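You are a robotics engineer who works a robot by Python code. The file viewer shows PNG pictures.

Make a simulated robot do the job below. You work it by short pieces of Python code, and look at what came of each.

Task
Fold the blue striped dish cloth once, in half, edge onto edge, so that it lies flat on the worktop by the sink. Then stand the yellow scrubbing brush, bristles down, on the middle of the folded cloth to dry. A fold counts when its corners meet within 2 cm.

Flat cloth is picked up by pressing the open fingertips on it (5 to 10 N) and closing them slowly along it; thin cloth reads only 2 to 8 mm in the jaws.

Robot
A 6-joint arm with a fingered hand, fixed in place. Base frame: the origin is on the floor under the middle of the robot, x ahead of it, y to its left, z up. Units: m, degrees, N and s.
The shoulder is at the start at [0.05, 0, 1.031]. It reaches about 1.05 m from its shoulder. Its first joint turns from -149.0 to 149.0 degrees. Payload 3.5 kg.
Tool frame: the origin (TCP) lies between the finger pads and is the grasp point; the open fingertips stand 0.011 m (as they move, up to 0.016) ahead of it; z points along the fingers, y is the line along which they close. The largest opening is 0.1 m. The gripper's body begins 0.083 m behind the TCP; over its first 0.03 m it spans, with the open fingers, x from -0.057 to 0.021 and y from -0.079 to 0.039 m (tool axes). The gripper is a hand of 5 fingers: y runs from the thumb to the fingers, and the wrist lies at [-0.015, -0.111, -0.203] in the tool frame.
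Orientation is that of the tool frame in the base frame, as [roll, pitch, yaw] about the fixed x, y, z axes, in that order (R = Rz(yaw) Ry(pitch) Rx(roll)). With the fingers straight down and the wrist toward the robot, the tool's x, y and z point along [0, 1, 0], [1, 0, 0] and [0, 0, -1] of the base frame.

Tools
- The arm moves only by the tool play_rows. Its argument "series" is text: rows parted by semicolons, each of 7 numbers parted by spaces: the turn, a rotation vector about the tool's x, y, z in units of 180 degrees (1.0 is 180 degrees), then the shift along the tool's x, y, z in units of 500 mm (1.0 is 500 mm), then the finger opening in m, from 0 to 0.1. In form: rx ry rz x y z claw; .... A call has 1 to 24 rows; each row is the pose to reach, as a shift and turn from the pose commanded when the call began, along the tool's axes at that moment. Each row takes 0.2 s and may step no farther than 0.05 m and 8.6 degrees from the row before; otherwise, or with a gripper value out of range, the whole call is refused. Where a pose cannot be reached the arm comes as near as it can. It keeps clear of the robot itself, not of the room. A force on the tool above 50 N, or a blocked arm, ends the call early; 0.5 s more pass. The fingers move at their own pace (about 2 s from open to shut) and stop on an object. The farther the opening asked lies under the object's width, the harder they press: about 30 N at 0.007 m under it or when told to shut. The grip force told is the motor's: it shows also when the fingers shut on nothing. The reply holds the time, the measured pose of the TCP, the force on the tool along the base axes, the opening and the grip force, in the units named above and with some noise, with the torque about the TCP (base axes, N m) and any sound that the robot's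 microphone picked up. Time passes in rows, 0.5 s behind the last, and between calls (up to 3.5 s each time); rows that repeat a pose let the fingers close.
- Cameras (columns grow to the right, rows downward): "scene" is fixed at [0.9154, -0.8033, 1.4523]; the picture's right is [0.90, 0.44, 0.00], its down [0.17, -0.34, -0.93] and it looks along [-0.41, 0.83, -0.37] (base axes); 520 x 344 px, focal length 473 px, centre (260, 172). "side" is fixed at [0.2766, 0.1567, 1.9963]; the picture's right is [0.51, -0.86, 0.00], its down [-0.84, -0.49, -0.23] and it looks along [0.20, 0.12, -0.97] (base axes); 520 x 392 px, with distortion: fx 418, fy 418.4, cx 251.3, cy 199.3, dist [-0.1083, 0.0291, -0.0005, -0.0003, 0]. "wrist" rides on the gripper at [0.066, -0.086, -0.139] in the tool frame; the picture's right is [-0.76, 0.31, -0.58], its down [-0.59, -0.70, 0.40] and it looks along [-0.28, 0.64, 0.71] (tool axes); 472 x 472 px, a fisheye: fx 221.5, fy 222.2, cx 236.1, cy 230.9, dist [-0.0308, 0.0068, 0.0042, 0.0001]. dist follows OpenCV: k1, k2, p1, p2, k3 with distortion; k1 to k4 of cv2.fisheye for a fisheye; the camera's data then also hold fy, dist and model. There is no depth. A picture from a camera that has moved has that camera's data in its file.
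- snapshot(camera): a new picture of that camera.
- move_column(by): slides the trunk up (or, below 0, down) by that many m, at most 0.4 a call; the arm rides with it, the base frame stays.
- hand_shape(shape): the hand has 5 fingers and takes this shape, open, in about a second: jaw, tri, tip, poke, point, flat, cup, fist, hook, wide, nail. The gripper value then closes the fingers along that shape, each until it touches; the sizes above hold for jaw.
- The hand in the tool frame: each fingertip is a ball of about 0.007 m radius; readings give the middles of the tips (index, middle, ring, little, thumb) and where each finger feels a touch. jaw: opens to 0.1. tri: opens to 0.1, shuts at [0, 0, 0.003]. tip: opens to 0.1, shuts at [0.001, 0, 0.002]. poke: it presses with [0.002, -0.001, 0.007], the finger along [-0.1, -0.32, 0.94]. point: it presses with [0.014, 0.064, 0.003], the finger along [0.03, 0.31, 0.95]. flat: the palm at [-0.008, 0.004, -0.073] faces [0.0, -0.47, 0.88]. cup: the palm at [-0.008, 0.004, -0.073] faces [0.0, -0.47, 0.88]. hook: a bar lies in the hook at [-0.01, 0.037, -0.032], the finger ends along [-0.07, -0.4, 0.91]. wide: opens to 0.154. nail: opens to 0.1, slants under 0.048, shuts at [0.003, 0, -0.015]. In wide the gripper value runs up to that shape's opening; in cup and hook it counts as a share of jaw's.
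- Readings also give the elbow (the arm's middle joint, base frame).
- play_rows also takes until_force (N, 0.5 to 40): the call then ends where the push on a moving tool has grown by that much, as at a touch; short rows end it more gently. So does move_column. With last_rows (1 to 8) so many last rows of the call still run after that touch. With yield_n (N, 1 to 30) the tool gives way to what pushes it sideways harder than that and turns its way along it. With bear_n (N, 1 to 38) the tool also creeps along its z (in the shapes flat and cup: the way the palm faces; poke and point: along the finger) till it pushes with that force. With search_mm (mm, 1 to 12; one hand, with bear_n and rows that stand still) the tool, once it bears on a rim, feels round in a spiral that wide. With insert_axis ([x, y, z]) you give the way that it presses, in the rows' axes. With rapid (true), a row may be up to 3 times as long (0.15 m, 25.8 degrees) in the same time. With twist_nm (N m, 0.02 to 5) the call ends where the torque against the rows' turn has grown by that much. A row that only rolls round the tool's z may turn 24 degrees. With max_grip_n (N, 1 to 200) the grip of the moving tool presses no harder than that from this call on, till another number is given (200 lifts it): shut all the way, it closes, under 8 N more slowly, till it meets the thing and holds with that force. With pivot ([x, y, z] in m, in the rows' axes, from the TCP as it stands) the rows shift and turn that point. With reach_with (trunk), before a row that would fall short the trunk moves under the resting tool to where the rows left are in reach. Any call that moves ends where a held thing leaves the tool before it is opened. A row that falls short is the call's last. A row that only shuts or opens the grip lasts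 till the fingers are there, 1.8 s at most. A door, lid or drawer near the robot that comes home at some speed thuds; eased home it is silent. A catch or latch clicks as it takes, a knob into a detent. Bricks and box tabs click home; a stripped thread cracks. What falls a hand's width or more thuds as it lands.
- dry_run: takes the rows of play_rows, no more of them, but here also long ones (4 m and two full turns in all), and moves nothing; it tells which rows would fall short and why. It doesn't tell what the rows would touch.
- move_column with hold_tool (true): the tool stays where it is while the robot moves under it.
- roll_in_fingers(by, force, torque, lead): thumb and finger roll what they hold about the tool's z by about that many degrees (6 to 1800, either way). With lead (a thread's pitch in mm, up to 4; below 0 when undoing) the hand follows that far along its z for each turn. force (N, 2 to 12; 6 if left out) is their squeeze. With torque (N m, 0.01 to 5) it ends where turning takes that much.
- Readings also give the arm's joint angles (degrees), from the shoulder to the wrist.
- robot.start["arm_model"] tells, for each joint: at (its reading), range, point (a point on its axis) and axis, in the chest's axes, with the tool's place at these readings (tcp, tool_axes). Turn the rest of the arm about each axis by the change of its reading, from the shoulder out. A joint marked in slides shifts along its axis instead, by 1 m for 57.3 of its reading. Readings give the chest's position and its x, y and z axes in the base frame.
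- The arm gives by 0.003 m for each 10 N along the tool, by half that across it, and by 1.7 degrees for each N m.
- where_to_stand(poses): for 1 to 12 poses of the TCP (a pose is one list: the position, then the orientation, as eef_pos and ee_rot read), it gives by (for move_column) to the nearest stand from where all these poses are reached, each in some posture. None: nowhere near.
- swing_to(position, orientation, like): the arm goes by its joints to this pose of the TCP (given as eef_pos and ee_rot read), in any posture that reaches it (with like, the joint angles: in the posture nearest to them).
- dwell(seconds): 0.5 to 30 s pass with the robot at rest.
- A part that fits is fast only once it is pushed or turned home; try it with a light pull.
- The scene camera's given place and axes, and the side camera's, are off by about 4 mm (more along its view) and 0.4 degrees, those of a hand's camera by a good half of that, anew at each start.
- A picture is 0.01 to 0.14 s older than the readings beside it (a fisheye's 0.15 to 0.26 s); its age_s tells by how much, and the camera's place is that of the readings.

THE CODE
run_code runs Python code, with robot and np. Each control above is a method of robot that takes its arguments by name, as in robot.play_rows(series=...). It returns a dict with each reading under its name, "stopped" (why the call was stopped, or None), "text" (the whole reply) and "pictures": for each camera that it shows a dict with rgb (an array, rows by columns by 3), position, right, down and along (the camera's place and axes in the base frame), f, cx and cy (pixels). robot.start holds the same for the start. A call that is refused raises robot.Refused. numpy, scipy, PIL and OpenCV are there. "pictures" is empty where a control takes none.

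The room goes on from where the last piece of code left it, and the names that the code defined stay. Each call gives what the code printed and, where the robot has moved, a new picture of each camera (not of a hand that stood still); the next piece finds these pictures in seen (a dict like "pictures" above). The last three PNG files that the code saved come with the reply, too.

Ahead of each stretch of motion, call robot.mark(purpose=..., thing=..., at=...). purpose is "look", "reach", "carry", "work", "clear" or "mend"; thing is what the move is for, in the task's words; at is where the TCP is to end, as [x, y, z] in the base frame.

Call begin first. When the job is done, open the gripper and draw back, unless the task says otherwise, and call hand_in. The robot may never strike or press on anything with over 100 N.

Request:
begin()

```text
The code runs in /workdir/runs/start0.
t: 0.0
eef_pos: [0.0515, 0.618, 1.1065]
ee_rot: [179.9, -0.1, 90.1]
ft_force: [-0.4, -0.2, 0.0]
wrist_torque: [0.02, -0.01, 0.06]
gripper_width: 0.1
grip_force: 0.0
shape: jaw
fingertips: [[0.0062, 0.0548, 0.0001], [-0.0107, 0.0571, 0.0043], [-0.028, 0.0571, 0.0007], [-0.0427, 0.053, -0.0204], [-0.0008, -0.058, 0.0027]]
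joint angles: [-100.3, 114.6, 0.0, 10.9, -41.0, -115.2, 82.4]
elbow: [-0.0419, 0.5094, 1.2702]
trunk travel left (down, up): [-0.526, 0.184]
chest position: [-0.0004, 0.002, 1.0301]
chest axes: [[1.0, -0.0002, 0.0008], [0.0002, 1.0, -0.0021], [-0.0008, 0.0021, 1.0]]
at 0 s; pictures: scene, wrist, side
```

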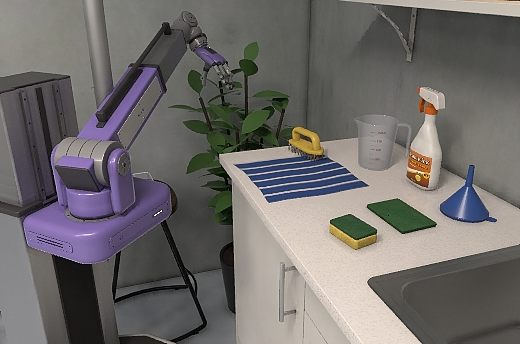

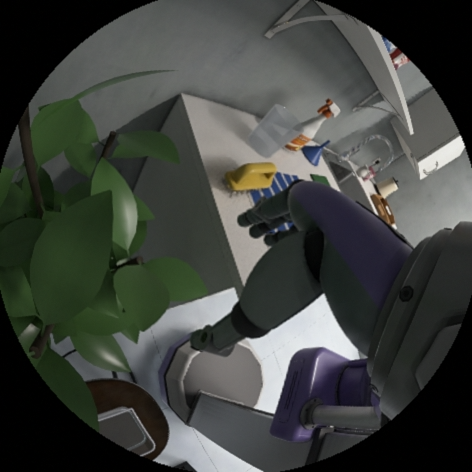

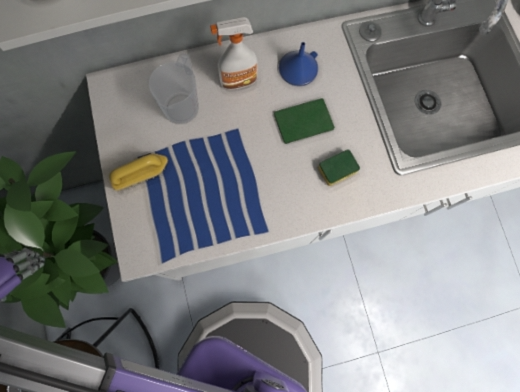

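```python
import numpy as np, cv2
from PIL import Image
s=robot.start
print({k:(v if k not in('pictures','text') else None) for k,v in s.items()})
for k,p in s['pictures'].items():
    print(k,{a:(b if a!='rgb' else b.shape) for a,b in p.items()})
def crop(p,box,sc,name):
    im=Image.fromarray(p['rgb']).crop(box); im=im.resize((im.width*sc,im.height*sc),Image.BICUBIC); im.save(name)
P=s['pictures']
crop(P['scene'],(210,110,390,220),6,'a.png')
crop(P['side'],(90,100,290,290),5,'b.png')
crop(P['wrist'],(190,120,340,270),6,'c.png')
```

```text
{'stopped': None, 'text': None, 't': 0.0, 'eef_pos': [0.0515, 0.618, 1.1065], 'ee_rot': [179.9, -0.1, 90.1], 'ft_force': [-0.4, -0.2, 0.0], 'wrist_torque': [0.02, -0.01, 0.06], 'gripper_width': 0.1, 'grip_force': 0.0, 'shape': 'jaw', 'fingertips': [[0.0062, 0.0548, 0.0001], [-0.0107, 0.0571, 0.0043], [-0.028, 0.0571, 0.0007], [-0.0427, 0.053, -0.0204], [-0.0008, -0.058, 0.0027]], 'joint angles': [-100.3, 114.6, 0.0, 10.9, -41.0, -115.2, 82.4], 'elbow': [-0.0419, 0.5094, 1.2702], 'trunk travel left (down, up)': [-0.526, 0.184], 'chest position': [-0.0004, 0.002, 1.0301], 'chest axes': [[1.0, -0.0002, 0.0008], [0.0002, 1.0, -0.0021], [-0.0008, 0.0021, 1.0]], 'pictures': None, 'arm_model': {'at': [-100.26, 114.57, 0.0, 10.91, -40.97, -115.21, 82.35], 'range': [[-147.0, 147.0], [38.0, 138.0], [0.0, 0.0], [0.0, 19.0], [-164.0, 164.0], [-115.0, 115.0], [-172.0, 172.0]], 'point': [[0.0507, -0.0019, -0.1297], [0.0508, -0.0022, 0.0003], [-0.0074, 0.3197, 0.1507], [-0.0414, 0.5078, 0.2387], [-0.0414, 0.5078, 0.2387], [-0.0576, 0.5972, 0.2805], [-0.0185, 0.5976, 0.2285]], 'axis': [[-0.0008, 0.0021, -1.0], [0.984, 0.1781, -0.0004], [0.0, 0.0, 0.0], [-0.1616, 0.894, 0.4179], [-0.1616, 0.894, 0.4179], [0.792, -0.1351, 0.5953], [0.6015, 0.0058, -0.7989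]], 'slides': [False, False, False, True, False, False, False], 'tcp': [0.0535, 0.6136, 0.0776], 'tool_axes': [[-0.0019, 1.0, 0.0059], [1.0, 0.0019, -0.0004], [-0.0004, 0.0059, -1.0]]}}
scene {'position': array([ 0.9154, -0.8033,  1.4523]), 'right': array([0.8964, 0.4433, 0.    ]), 'down': array([ 0.1661, -0.3359, -0.9271]), 'along': array([-0.411 ,  0.8311, -0.3747]), 'f': 472.6, 'cx': 260.0, 'cy': 172.0, 'age_s': 0.05, 'rgb': (344, 520, 3)}
wrist {'position': array([-0.0354,  0.6835,  1.2429]), 'right': array([ 0.3075, -0.7572,  0.5762]), 'down': array([-0.702 , -0.5894, -0.3999]), 'along': array([ 0.6424, -0.2815, -0.7128]), 'f': 221.5, 'cx': 236.1, 'cy': 230.9, 'fy': 222.2, 'dist': array([-0.0308,  0.0068,  0.0042,  0.0001]), 'model': 'fisheye', 'age_s': 0.206, 'rgb': (472, 472, 3)}
side {'position': array([0.2766, 0.1567, 1.9963]), 'right': array([ 0.5071, -0.8619,  0.    ]), 'down': array([-0.8387, -0.4935, -0.2305]), 'along': array([ 0.1987,  0.1169, -0.9731]), 'f': 418.0, 'cx': 251.3, 'cy': 199.3, 'fy': 418.4, 'dist': array([-0.1083,  0.0291, -0.0005, -0.0003,  0.    ]), 'model': 'radial', 'age_s': 0.033, 'rgb': (392, 520, 3)}
at 0 s; pictures: a.png, b.png, c.png
```

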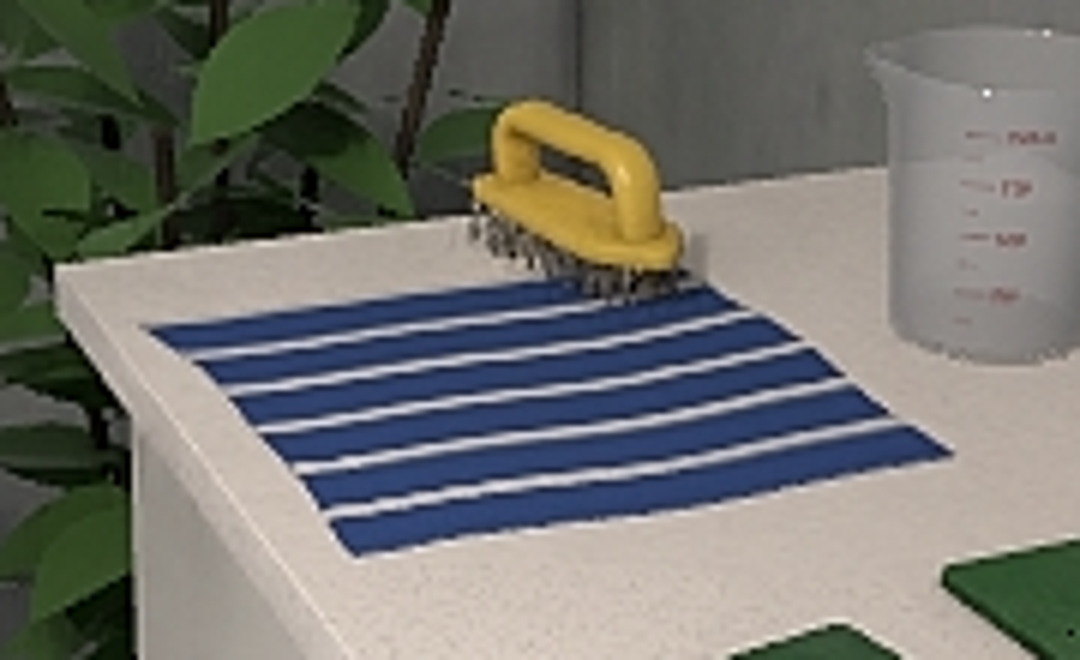

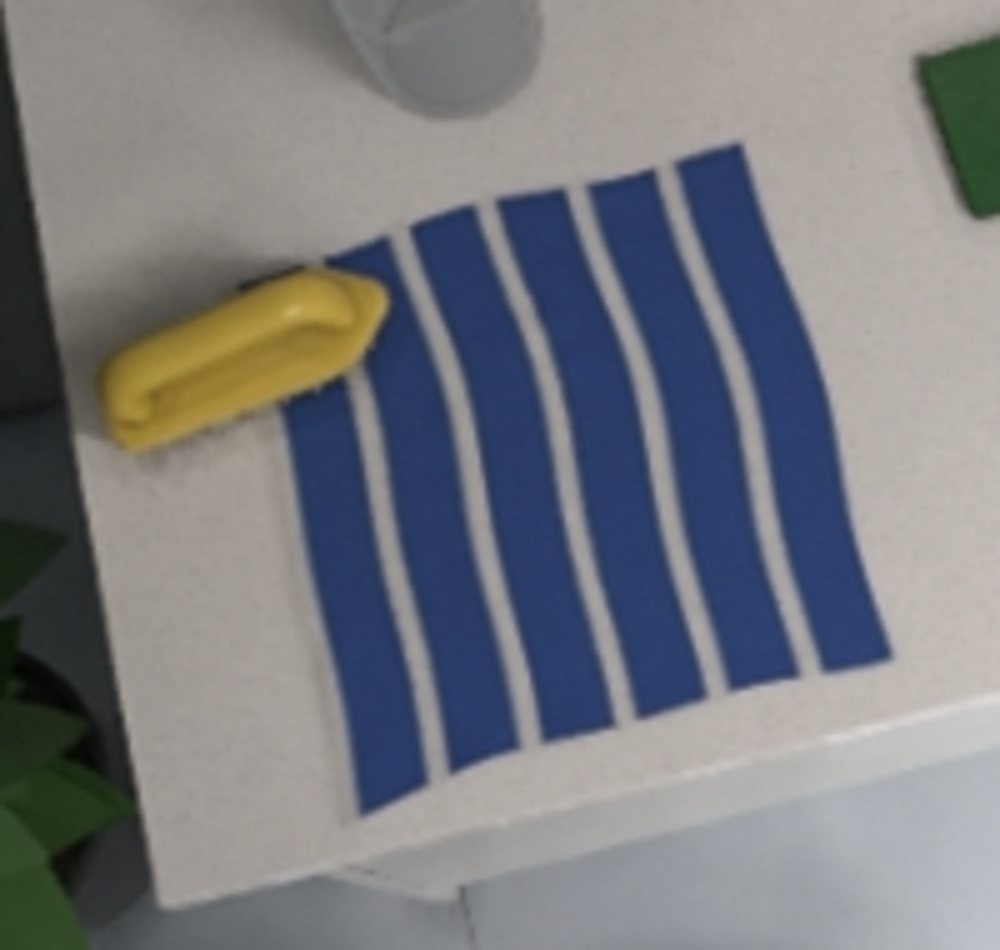

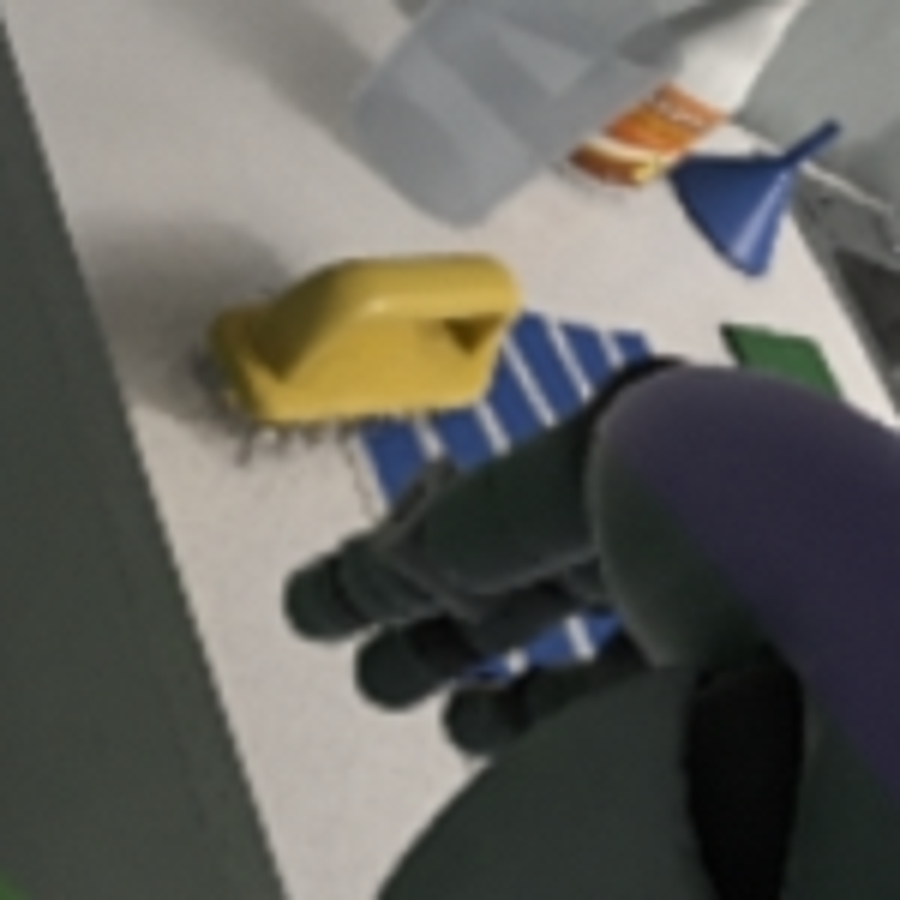

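```python
from scipy.spatial.transform import Rotation as Rot
def Rc(p): return np.array([p['right'],p['down'],p['along']])
def K(p): return np.array([[p['f'],0,p['cx']],[0,p.get('fy',p['f']),p['cy']],[0,0,1.]])
def ray(p,uv):
    uv=np.array(uv,float).reshape(1,1,2)
    m=p.get('model')
    if m=='fisheye': n=cv2.fisheye.undistortPoints(uv,K(p),np.array(p['dist'],float))
    elif m=='radial': n=cv2.undistortPoints(uv,K(p),np.array(p['dist'],float))
    else: n=cv2.undistortPoints(uv,K(p),None)
    d=Rc(p).T@np.array([*n.ravel(),1.]); return np.array(p['position']),d/np.linalg.norm(d)
def proj(p,X):
    X=np.atleast_2d(np.array(X,float)); c=(X-p['position'])@Rc(p).T
    m=p.get('model')
    if m=='fisheye':
        r=np.hypot(c[:,0],c[:,1]); th=np.arctan2(r,c[:,2]); k=p['dist']
        td=th*(1+k[0]*th**2+k[1]*th**4+k[2]*th**6+k[3]*th**8)
        return np.c_[p['f']*td*c[:,0]/r+p['cx'],p['fy']*td*c[:,1]/r+p['cy']]
    o,_=cv2.projectPoints(c.reshape(-1,1,3),np.zeros(3),np.zeros(3),K(p),np.array(p['dist'],float) if m=='radial' else None)
    return o.reshape(-1,2)
def tri(*obs):
    A=np.zeros((3,3));b=np.zeros(3);rs=[]
    for p,uv in obs:
        o,d=ray(p,uv);M=np.eye(3)-np.outer(d,d);A+=M;b+=M@o;rs.append((o,M))
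    X=np.linalg.solve(A,b);return X.round(4),[round(float(np.linalg.norm(M@(X-o))),4) for o,M in rs]
def onz(p,uv,z):
    o,d=ray(p,uv);return (o+d*(z-o[2])/d[2]).round(4)
def un(box,sc,uv): return (box[0]+(uv[0]+.5)/sc-.5,box[1]+(uv[1]+.5)/sc-.5)
A=lambda u,v:un((210,110),6,(u,v)); B=lambda u,v:un((90,100),5,(u,v)); C=lambda u,v:un((190,120),6,(u,v))
sc,sd,wr=P['scene'],P['side'],P['wrist']
for n,a,b in [('nearL',A(141,327),B(360,816)),('nearR',A(355,557),B(893,658)),('farR',A(955,455),B(742,143)),('topcorner',A(56,265),B(163,908)),('nose',A(670,250),B(388,297))]:
    print(n,tri((sc,a),(sd,b)))
```

```text
nearL (array([0.2318, 0.3974, 0.922 ]), [0.0036, 0.0036])
nearR (array([0.4442, 0.2042, 0.9177]), [0.0015, 0.0015])
farR (array([0.6509, 0.4196, 0.9215]), [0.0003, 0.0003])
topcorner (array([0.141 , 0.4603, 0.9213]), [0.0022, 0.0022])
nose (array([0.4702, 0.5262, 0.9605]), [0.0005, 0.0005])
at 0 s; pictures: none, as the robot has not moved
```

```python
ZT=0.92
e0=onz(sd,B(163,908),ZT); e1=onz(sd,(519,172),ZT); e2=onz(sd,(87,74),ZT); e3=onz(sd,B(998,695),ZT)
print(e0,e1,e2,e3)
print(np.degrees(np.arctan2(*(e3-e0)[[1,0]])),np.degrees(np.arctan2(*(e2-e0)[[1,0]])))
ang=np.radians(-41)
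U=np.array([np.cos(ang),np.sin(ang),0]);V=np.array([-np.sin(ang),np.cos(ang),0]);O=np.array([e0[0],e0[1],0])
def W(u,v,z=ZT): return O+u*U+v*V+np.array([0,0,z])
def uvz(X): X=np.array(X);return np.array([(X-O)@U,(X-O)@V,X[2]]).round(4)
def ortho(p,name=None,ur=(-0.05,0.75),vr=(-0.05,0.65),z=ZT,res=0.0007,grid=0.05):
    us=np.arange(ur[0],ur[1],res);vs=np.arange(vr[1],vr[0],-res)
    uu,vv=np.meshgrid(us,vs);X=O+uu.reshape(-1,1)*U+vv.reshape(-1,1)*V+np.array([0,0,z])
    c=(X-p['position'])@Rc(p).T
    if p.get('model')=='fisheye': q=proj(p,X)
    else:
        x=c[:,0]/c[:,2];y=c[:,1]/c[:,2]
        if p.get('model')=='radial':
            k=p['dist'];r2=x*x+y*y;f=1+k[0]*r2+k[1]*r2**2+k[4]*r2**3
            x,y=x*f+2*k[2]*x*y+k[3]*(r2+2*x*x),y*f+k[2]*(r2+2*y*y)+2*k[3]*x*y
        q=np.c_[p['f']*x+p['cx'],p.get('fy',p['f'])*y+p['cy']]
    q=q.reshape(*uu.shape,2).astype(np.float32)
    im=cv2.remap(np.ascontiguousarray(p['rgb']),q[...,0],q[...,1],cv2.INTER_CUBIC)
    if grid:
        ov=im.copy()
        for u in np.arange(np.ceil(ur[0]/grid)*grid,ur[1],grid):
            x=int(round((u-ur[0])/res));cv2.line(ov,(x,0),(x,im.shape[0]),(255,0,0),1);cv2.putText(im,'%.2f'%u,(x+2,12),0,0.4,(255,255,0),1);cv2.putText(ov,'%.2f'%u,(x+2,12),0,0.4,(255,255,0),1)
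        for v in np.arange(np.ceil(vr[0]/grid)*grid,vr[1],grid):
            y=int(round((vr[1]-v)/res));cv2.line(ov,(0,y),(im.shape[1],y),(255,0,0),1);cv2.putText(im,'%.2f'%v,(2,y-2),0,0.4,(255,255,0),1);cv2.putText(ov,'%.2f'%v,(2,y-2),0,0.4,(255,255,0),1)
        im=cv2.addWeighted(im,0.7,ov,0.3,0)
    if name: Image.fromarray(im).save(name)
    return im
ortho(sd,'a.png');ortho(sc,'b.png');ortho(wr,'c.png')
print(uvz([0.05,0,1]))
```

```text
[0.1427 0.4619 0.92  ] [ 0.9458 -0.323   0.92  ] [0.577  0.8915 0.92  ] [0.456  0.1482 0.92  ]
-45.03655232646898 44.68828856707634
[ 0.2331 -0.4094  1.    ]
at 0 s; pictures: a.png, b.png, c.png
```

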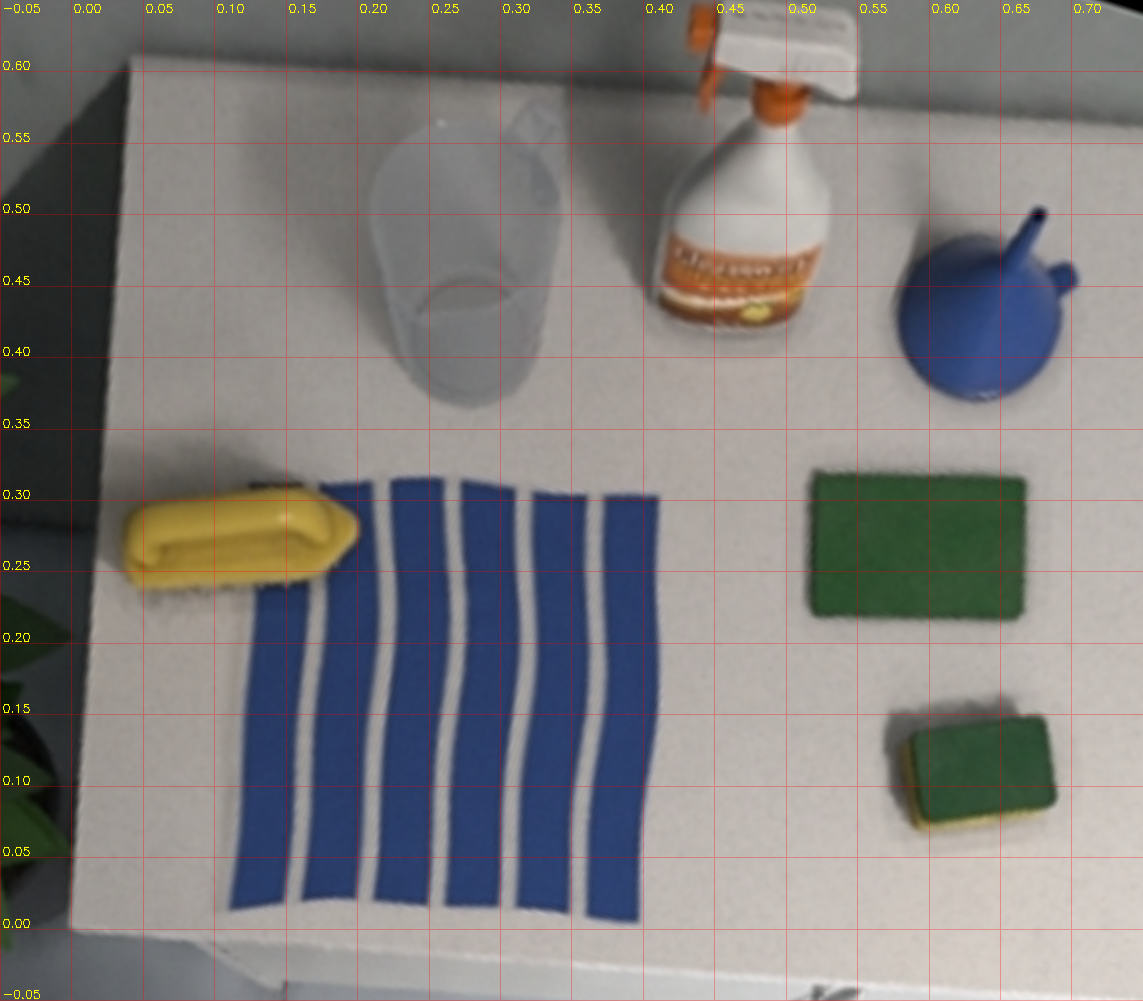

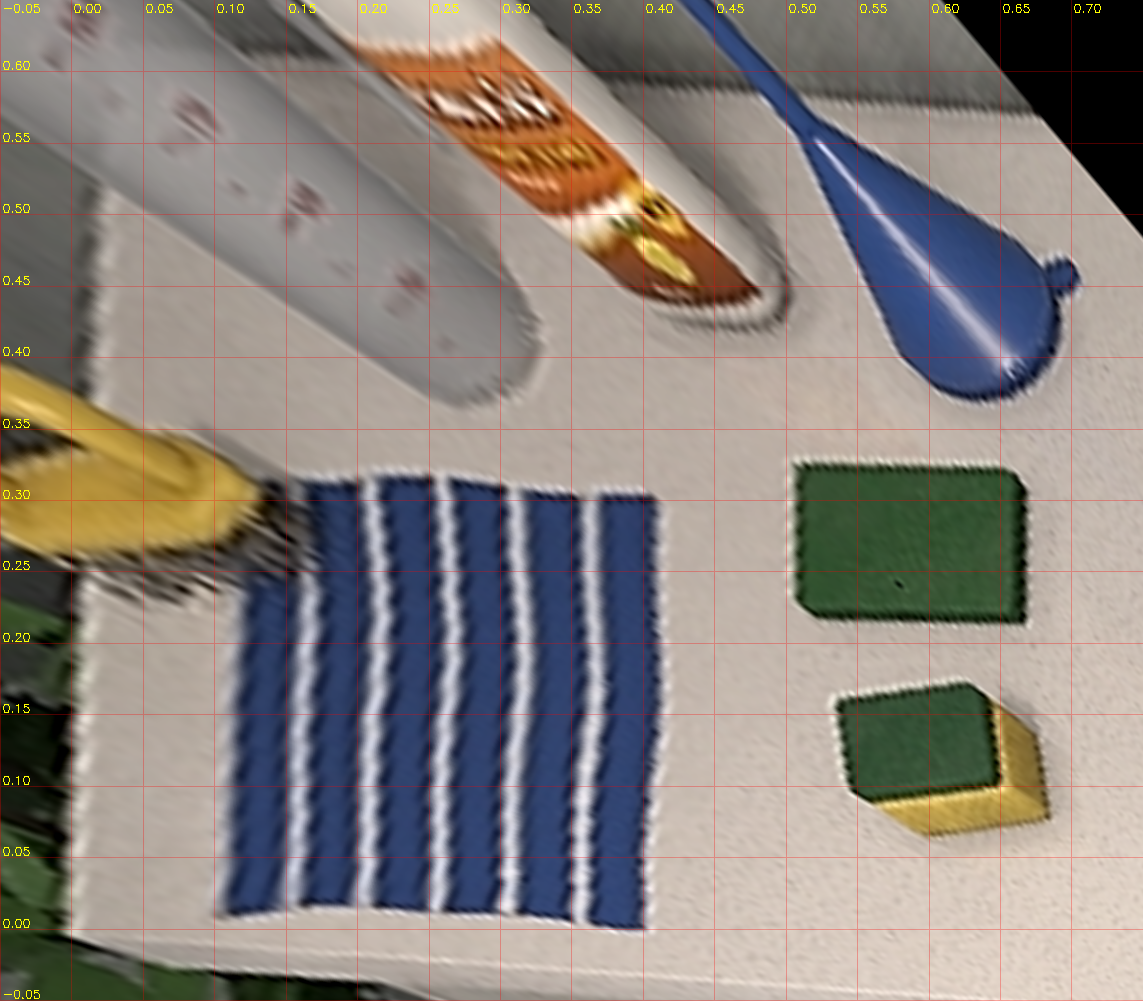

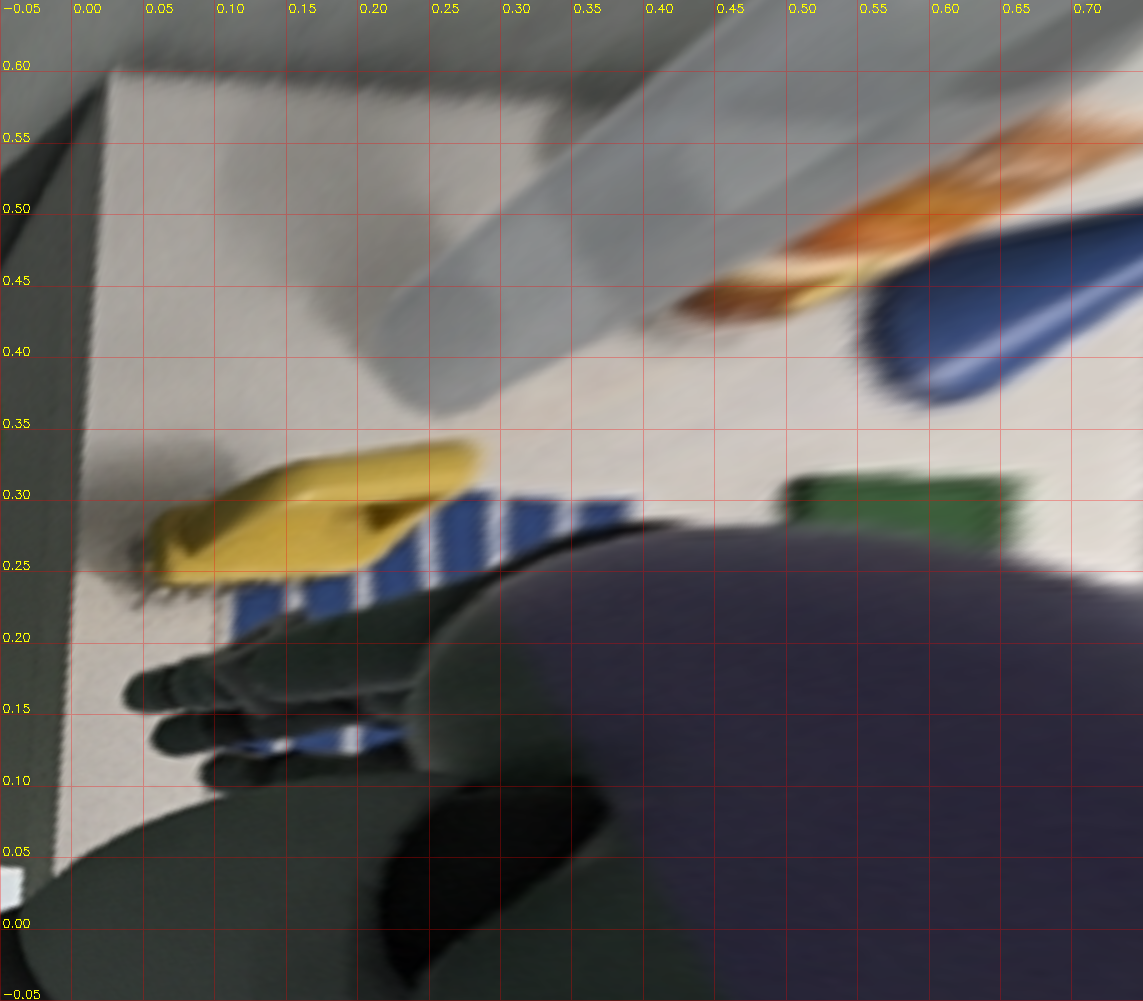

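```python
def snap(c,n=1):
    ps=[robot.snapshot(camera=c)['pictures'][c] for i in range(n)]
    p=dict(ps[-1]);p['rgb']=np.mean([q['rgb'] for q in ps],0).round().astype(np.uint8);return p
sd0=snap('side',3);sc0=snap('scene',3)
def gcrop(p,box,sc,name,pts=None,step=5,lines=None):
    im=np.array(Image.fromarray(p['rgb']).crop(box).resize(((box[2]-box[0])*sc,(box[3]-box[1])*sc),Image.BICUBIC))
    f=lambda q:(int(round((q[0]-box[0]+.5)*sc-.5)),int(round((q[1]-box[1]+.5)*sc-.5)))
    if pts is not None:
        for q in proj(p,pts): cv2.circle(im,f(q),2,(255,0,0),-1)
    if lines is not None:
        for L in lines:
            q=proj(p,L)
            for i in range(len(q)-1): cv2.line(im,f(q[i]),f(q[i+1]),(255,0,0),1)
    Image.fromarray(im).save(name)
gcrop(sc0,(275,115,340,170),14,'a.png');gcrop(sd0,(100,140,180,200),12,'b.png');gcrop(P['wrist'],(210,150,290,210),12,'c.png')
```

```text
at 0 s; pictures: a.png, b.png, c.png
```

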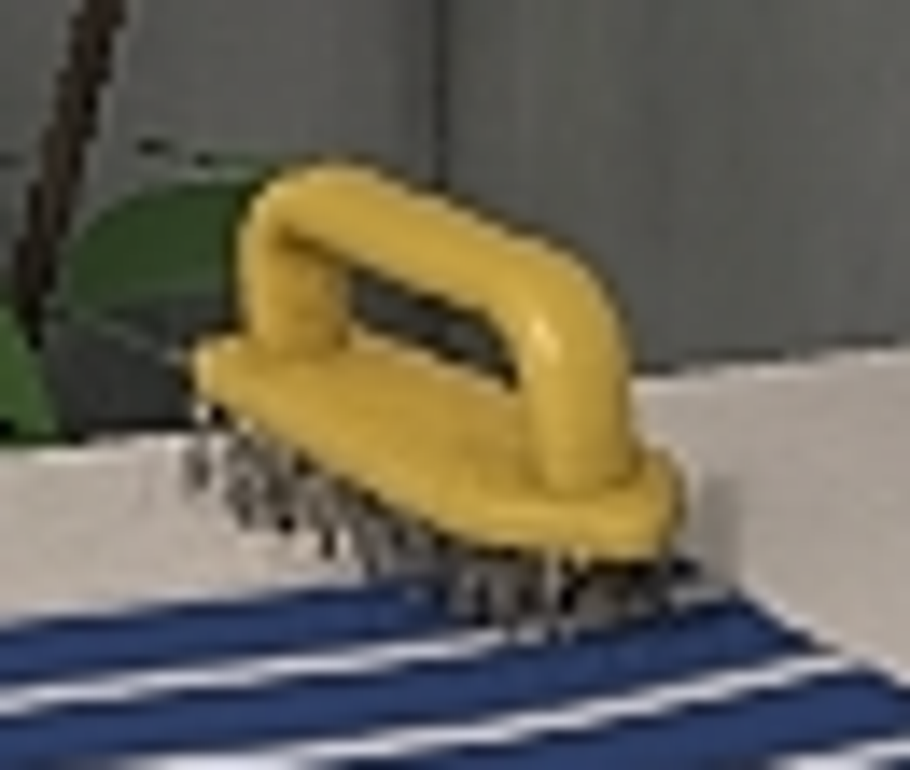

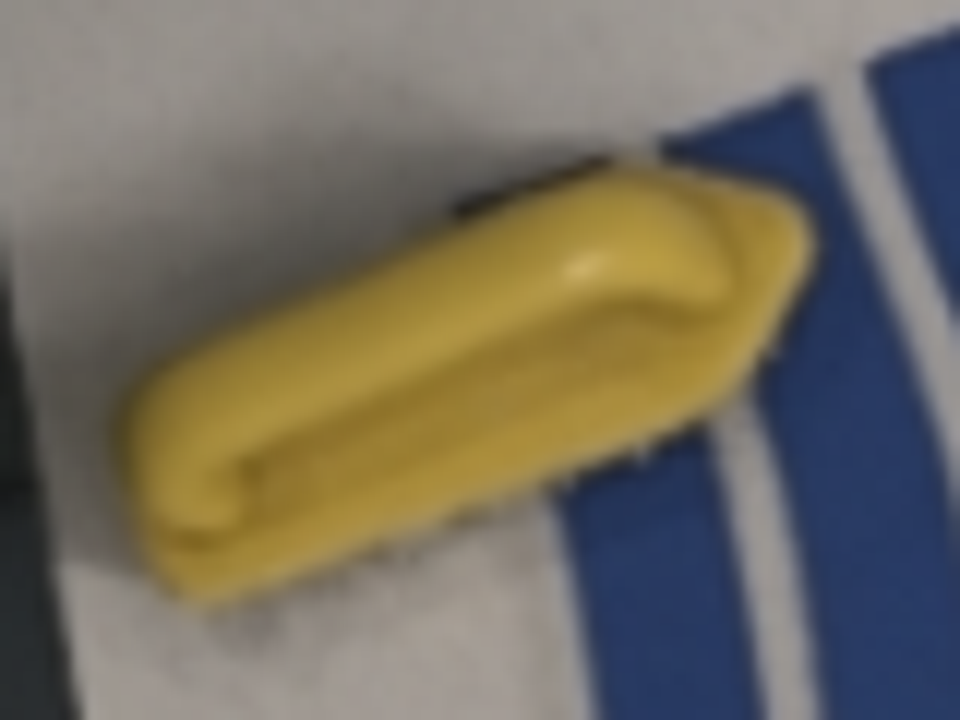

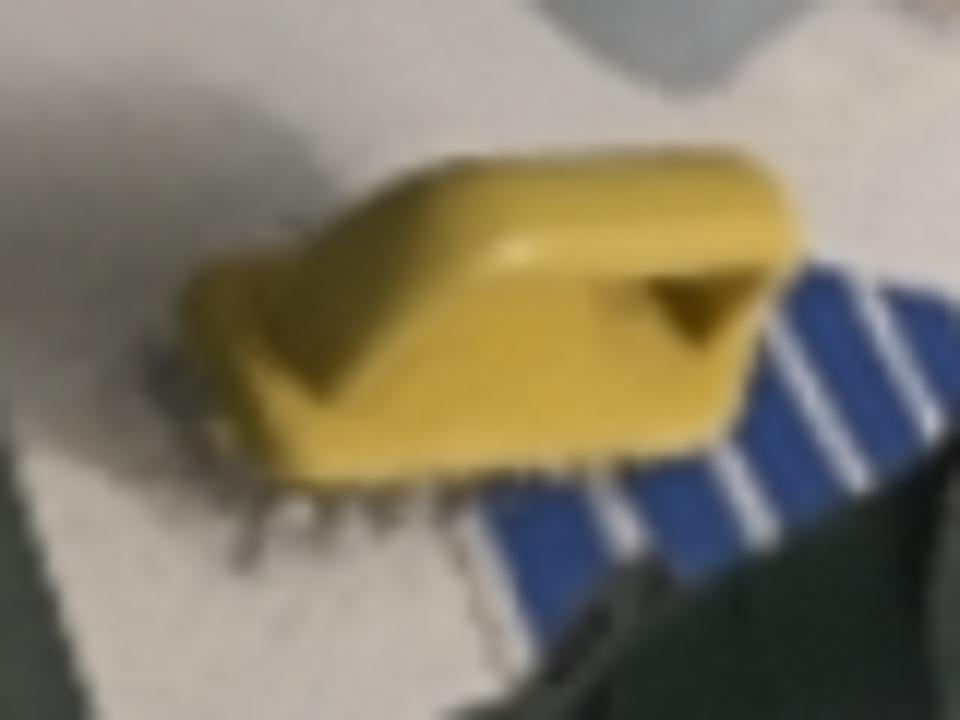

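```python
A=lambda u,v:un((275,115),14,(u,v)); B=lambda u,v:un((100,140),12,(u,v)); C=lambda u,v:un((210,150),12,(u,v))
for n,a,b,c in [('rearbend',A(315,205),B(195,420),C(470,215)),('frontbend',A(555,295),B(620,235),C(740,210)),('rearfoot',A(298,340),B(185,490),C(310,345)),('frontfoot',A(585,475),B(700,270),C(690,305)),('nose',A(650,530),B(810,240),None),('rearcorner',A(200,370),B(190,590),C(295,465))]:
    X,e=tri((sc,a),(sd,b));print(n,uvz(X),e, (lambda r:(uvz(r[0]),r[1]))(tri((sc,a),(sd,b),(wr,c))) if c else '')
def circ(u,v,z,r): return np.array([W(u+r*np.cos(t),v+r*np.sin(t),z) for t in np.linspace(0,2*np.pi,40)])
L=[circ(0.275,0.418,0.92,0.05),circ(0.275,0.418,1.075,0.058)]
H=[np.array([W(0.055,0.258,0.96),W(0.06,0.258,0.997),W(0.158,0.263,0.997),W(0.168,0.264,0.96)])]
gcrop(sc0,(270,80,450,200),6,'a.png',lines=L+H);gcrop(sd0,(100,10,280,200),5,'b.png',lines=L+H);gcrop(wr,(200,80,340,220),6,'c.png',lines=L+H)
```

```text
rearbend [0.0724 0.2484 0.9976] [0.0026, 0.0026] (array([0.0654, 0.2537, 0.9907]), [0.0053, 0.006, 0.0046])
frontbend [0.1696 0.2579 1.0023] [0.0014, 0.0014] (array([0.1594, 0.2662, 0.9893]), [0.0088, 0.009, 0.0084])
rearfoot [0.0581 0.2505 0.9591] [0.001, 0.001] (array([0.0535, 0.2531, 0.9537]), [0.0034, 0.0036, 0.0033])
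frontfoot [0.1792 0.2615 0.962 ] [0.0007, 0.0007] (array([0.1735, 0.2659, 0.9545]), [0.0048, 0.0051, 0.0047])
nose [0.2038 0.2635 0.9563] [0.0003, 0.0003] 
rearcorner [0.0517 0.2292 0.9526] [0.0024, 0.0024] (array([0.0461, 0.2322, 0.9462]), [0.0043, 0.0051, 0.0039])
at 0 s; pictures: a.png, b.png, c.png
```

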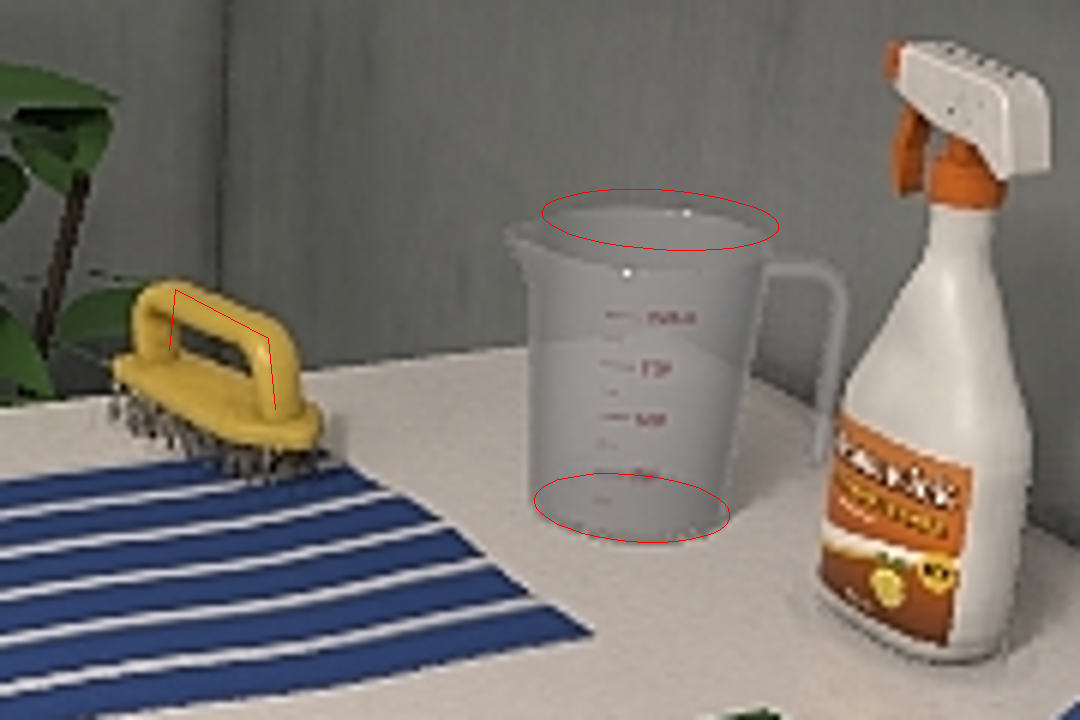

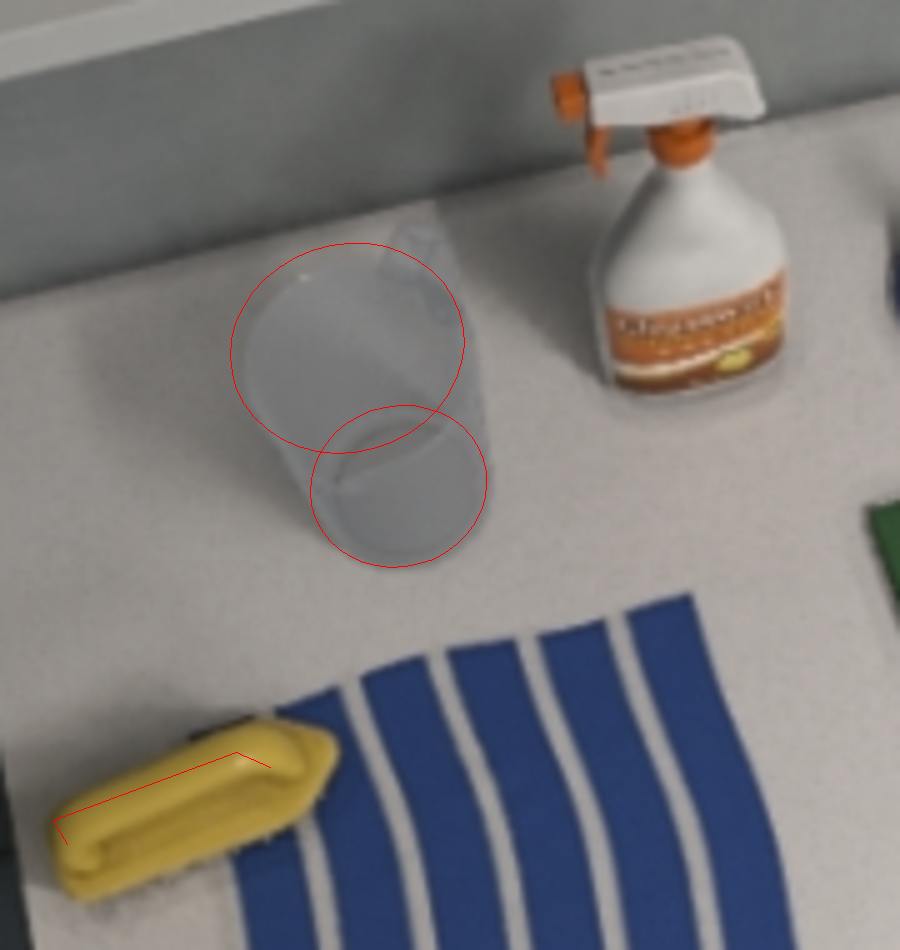

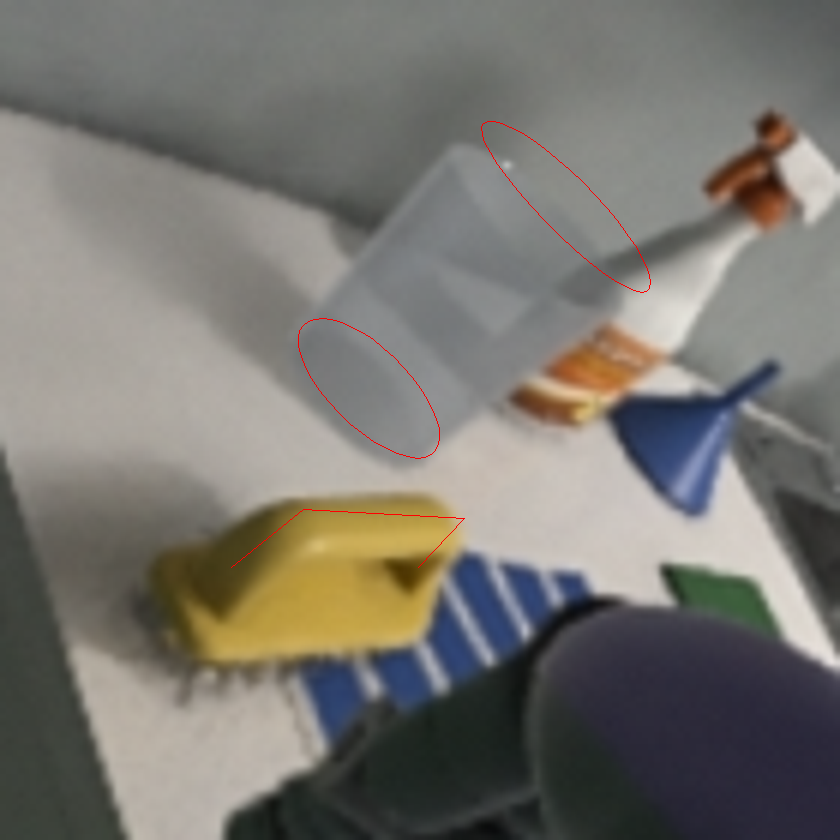

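```python
from scipy.spatial.transform import Slerp
from scipy.interpolate import PchipInterpolator
last=dict(robot.start)
def Rof(r): return Rot.from_euler('xyz',r['ee_rot'],degrees=True)
cmd={'p':np.array(last['eef_pos']),'R':Rof(last),'g':0.1}
def Rt(th,tilt=0):
    # th: heading of tool y in the (u,v) frame, deg; tilt about tool x (positive: fingers point toward -y)
    return Rot.from_euler('xyz',[180,0,th+np.degrees(ang)+90],degrees=True)*Rot.from_euler('x',tilt,degrees=True)
def rows(poses):
    out=[]
    for p,R,g in poses:
        rv=(cmd['R'].inv()*R).as_rotvec()/np.pi; sh=cmd['R'].inv().apply(np.array(p)-cmd['p'])/0.5
        out.append(' '.join('%.5f'%x for x in (*rv,*sh))+' %.4f'%g)
    return '; '.join(out)
def path(wps,n,ease=True):
    # wps: list of (p,R,g) after the present pose; smooth curve, n rows
    w=[(cmd['p'],cmd['R'],cmd['g'])]+list(wps)
    d=[0]
    for a,b in zip(w[:-1],w[1:]): d.append(d[-1]+max(np.linalg.norm(np.array(b[0])-a[0]),np.degrees((a[1].inv()*b[1]).magnitude())*0.004,1e-4))
    d=np.array(d)/d[-1]
    Y=np.array([[*q[0],*(cmd['R'].inv()*q[1]).as_rotvec(),q[2]] for q in w])
    f=PchipInterpolator(d,Y);t=np.arange(1,n+1)/n
    if ease: t=0.35*t+0.65*(3*t**2-2*t**3)
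    return [(y[:3],cmd['R']*Rot.from_rotvec(y[3:6]),float(np.clip(y[6],0,0.1))) for y in f(t)]
def steps(poses):
    w=[(cmd['p'],cmd['R'],0)]+poses
    return max(np.linalg.norm(b[0]-a[0]) for a,b in zip(w[:-1],w[1:])),max(np.degrees((a[1].inv()*b[1]).magnitude()) for a,b in zip(w[:-1],w[1:]))
def play(poses,**kw):
    global last
    r=robot.play_rows(series=rows(poses),**kw);last=r
    print(r['text'])
    if r['stopped'] or 'bear_n' in kw: cmd.update(p=np.array(r['eef_pos']),R=Rof(r),g=poses[-1][2])
    else: cmd.update(p=np.array(poses[-1][0]),R=poses[-1][1],g=poses[-1][2])
    print('uvz',uvz(r['eef_pos']),'cmd',uvz(cmd['p']));return r
def pose6(p,R): return [*map(float,p),*map(float,R.as_euler('xyz',degrees=True))]
Rb=Rt(95.4);pb=W(0.118,0.256,0.988)
print(pose6(pb,Rb),uvz(cmd['p']), Rt(0,30).as_matrix()[:,2]@U)
ps=path([(W(0.02,0.19,1.115),Rt(80),0.075),(W(0.118,0.256,1.055),Rb,0.07)],14);print(steps(ps))
print(robot.dry_run(series=rows(ps+[(pb,Rb,0.07),(W(0.118,0.256,1.02),Rb,0.07),(W(0.115,0.40,1.02),Rb,0.07),(W(0.115,0.40,0.988),Rb,0.07),(W(0.115,0.40,1.05),Rb,0.07),(W(0.13,0.16,1.0),Rt(-2),0.07),(W(0.13,0.16,0.925),Rt(-2),0.07),(W(0.25,0.16,1.05),Rt(-2,20),0.07),(W(0.39,0.155,0.94),Rt(-2,45),0.07)]))['text'])
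```

```text
[0.399706841887857, 0.5776906871161498, 0.988, 180.0, 0.0, 144.40000000000003] [-0.1712  0.058   1.1065] -0.4999999999999998
(np.float64(0.03338294344432422), np.float64(5.434247157412038))
would fall short: row 20 (row 20: joint 5 at its end (1 is at the shoulder); short by 0.004 m and 2.0 degrees; another posture of the arm reaches the last pose; with reach_with the robot looks for a place from which the rows are in reach)
fingertips at the last pose, as now bent (base frame): [[0.572, 0.3, 0.9], [0.56, 0.289, 0.896], [0.55, 0.275, 0.899], [0.549, 0.255, 0.917], [0.508, 0.352, 0.978]]
at 0 s; pictures: scene, wrist, side
```

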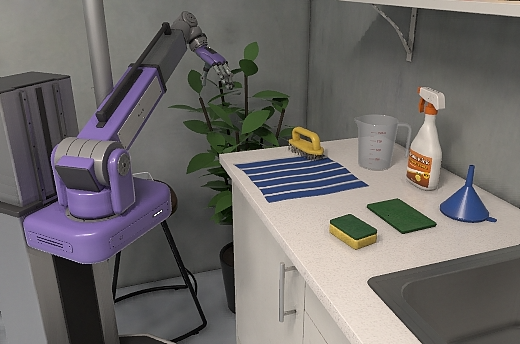

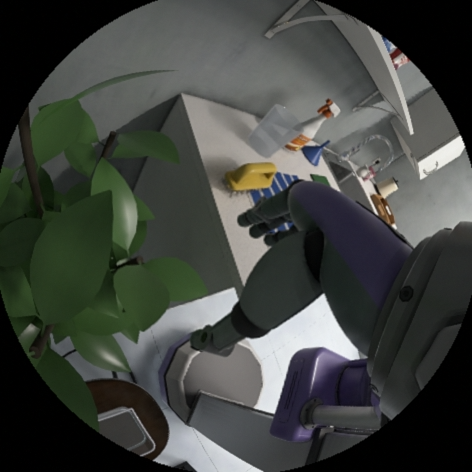

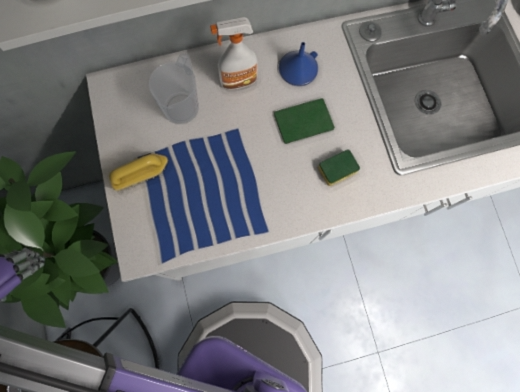

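```python
am=robot.start['arm_model'];TA=np.array(am['tool_axes']) # rows or cols
Rtool=TA.T; wl=Rtool.T@(np.array(am['point'][5])-am['tcp']); al=Rtool.T@np.array(am['axis'][6]);print(wl,al)
def joints(p,R,zs=1.031):
    w=np.array(p)+R.apply(wl)-np.array([0.0505,0,zs]);L=np.linalg.norm(w);d=w/L
    return dict(L=round(L,3),el=round(np.degrees(np.arcsin(d[2])),1),j5=round(np.degrees(np.arccos(d@R.apply(al))),1))
print(joints(cmd['p'],cmd['R']),joints(W(0.13,0.16,1.0),Rt(-2)),joints(W(0.13,0.16,0.925),Rt(-2)),joints(W(0.115,0.40,1.05),Rb))
robot.mark(purpose='reach',thing='yellow scrubbing brush',at=list(map(float,pb)))
r=play(ps)
```

```text
[-0.0149918  -0.11121232 -0.20295232] [-5.6360000e-05  6.0183058e-01  7.9869362e-01]
{'L': np.float64(0.673), 'el': np.float64(24.4), 'j5': np.float64(115.3)} {'L': np.float64(0.622), 'el': np.float64(16.0), 'j5': np.float64(116.6)} {'L': np.float64(0.606), 'el': np.float64(9.2), 'j5': np.float64(111.1)} {'L': np.float64(0.74), 'el': np.float64(17.5), 'j5': np.float64(70.5)}
t: 4.2
eef_pos: [0.4008, 0.5778, 1.0548]
ee_rot: [-180.0, -0.3, 144.3]
ft_force: [0.5, -0.4, 0.2]
wrist_torque: [0.02, 0.0, 0.0]
gripper_width: 0.0701
grip_force: 0.1
shape: jaw
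fingertips: [[0.0052, 0.0421, 0.0048], [-0.0107, 0.0412, 0.0039], [-0.0271, 0.0421, 0.0009], [-0.0413, 0.0408, -0.0156], [0.0003, -0.0425, 0.0032]]
joint angles: [-58.0, 112.1, 0.0, 7.2, -2.0, -75.1, 3.6]
elbow: [0.2985, 0.3973, 1.2222]
joints allow a turn about the tool's z of: [90.0, -60.0]
trunk travel left (down, up): [-0.526, 0.184]
chest position: [0.0005, 0.0031, 1.0307]
chest axes: [[1.0, 0.0, -0.0001], [0.0, 1.0, -0.0019], [0.0001, 0.0019, 1.0]]
uvz [0.1188 0.2568 1.0548] cmd [0.118 0.256 1.055]
at 4 s; pictures: scene, wrist, side
```

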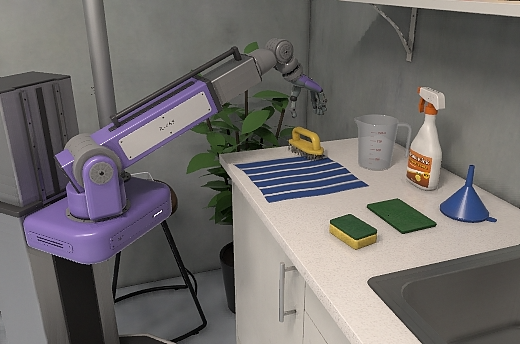

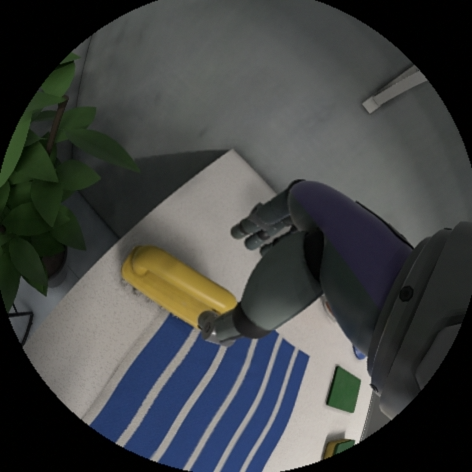

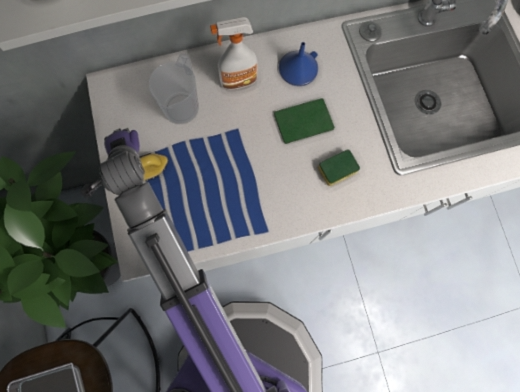

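```python
w1=seen['wrist'];s1=seen['scene']
H=[np.array([W(0.056,0.252,0.957),W(0.069,0.251,0.994),W(0.166,0.260,0.996),W(0.177,0.263,0.957)])]
tips=np.array(last['eef_pos'])+Rof(last).apply(last['fingertips'])
gcrop(w1,(100,200,300,380),5,'a.png',lines=H,pts=tips)
gcrop(s1,(260,60,360,170),8,'b.png',lines=H,pts=tips)
ortho(w1,'c.png',ur=(-0.05,0.7),vr=(-0.05,0.65))
```

```text
at 4 s; pictures: a.png, b.png, c.png
```

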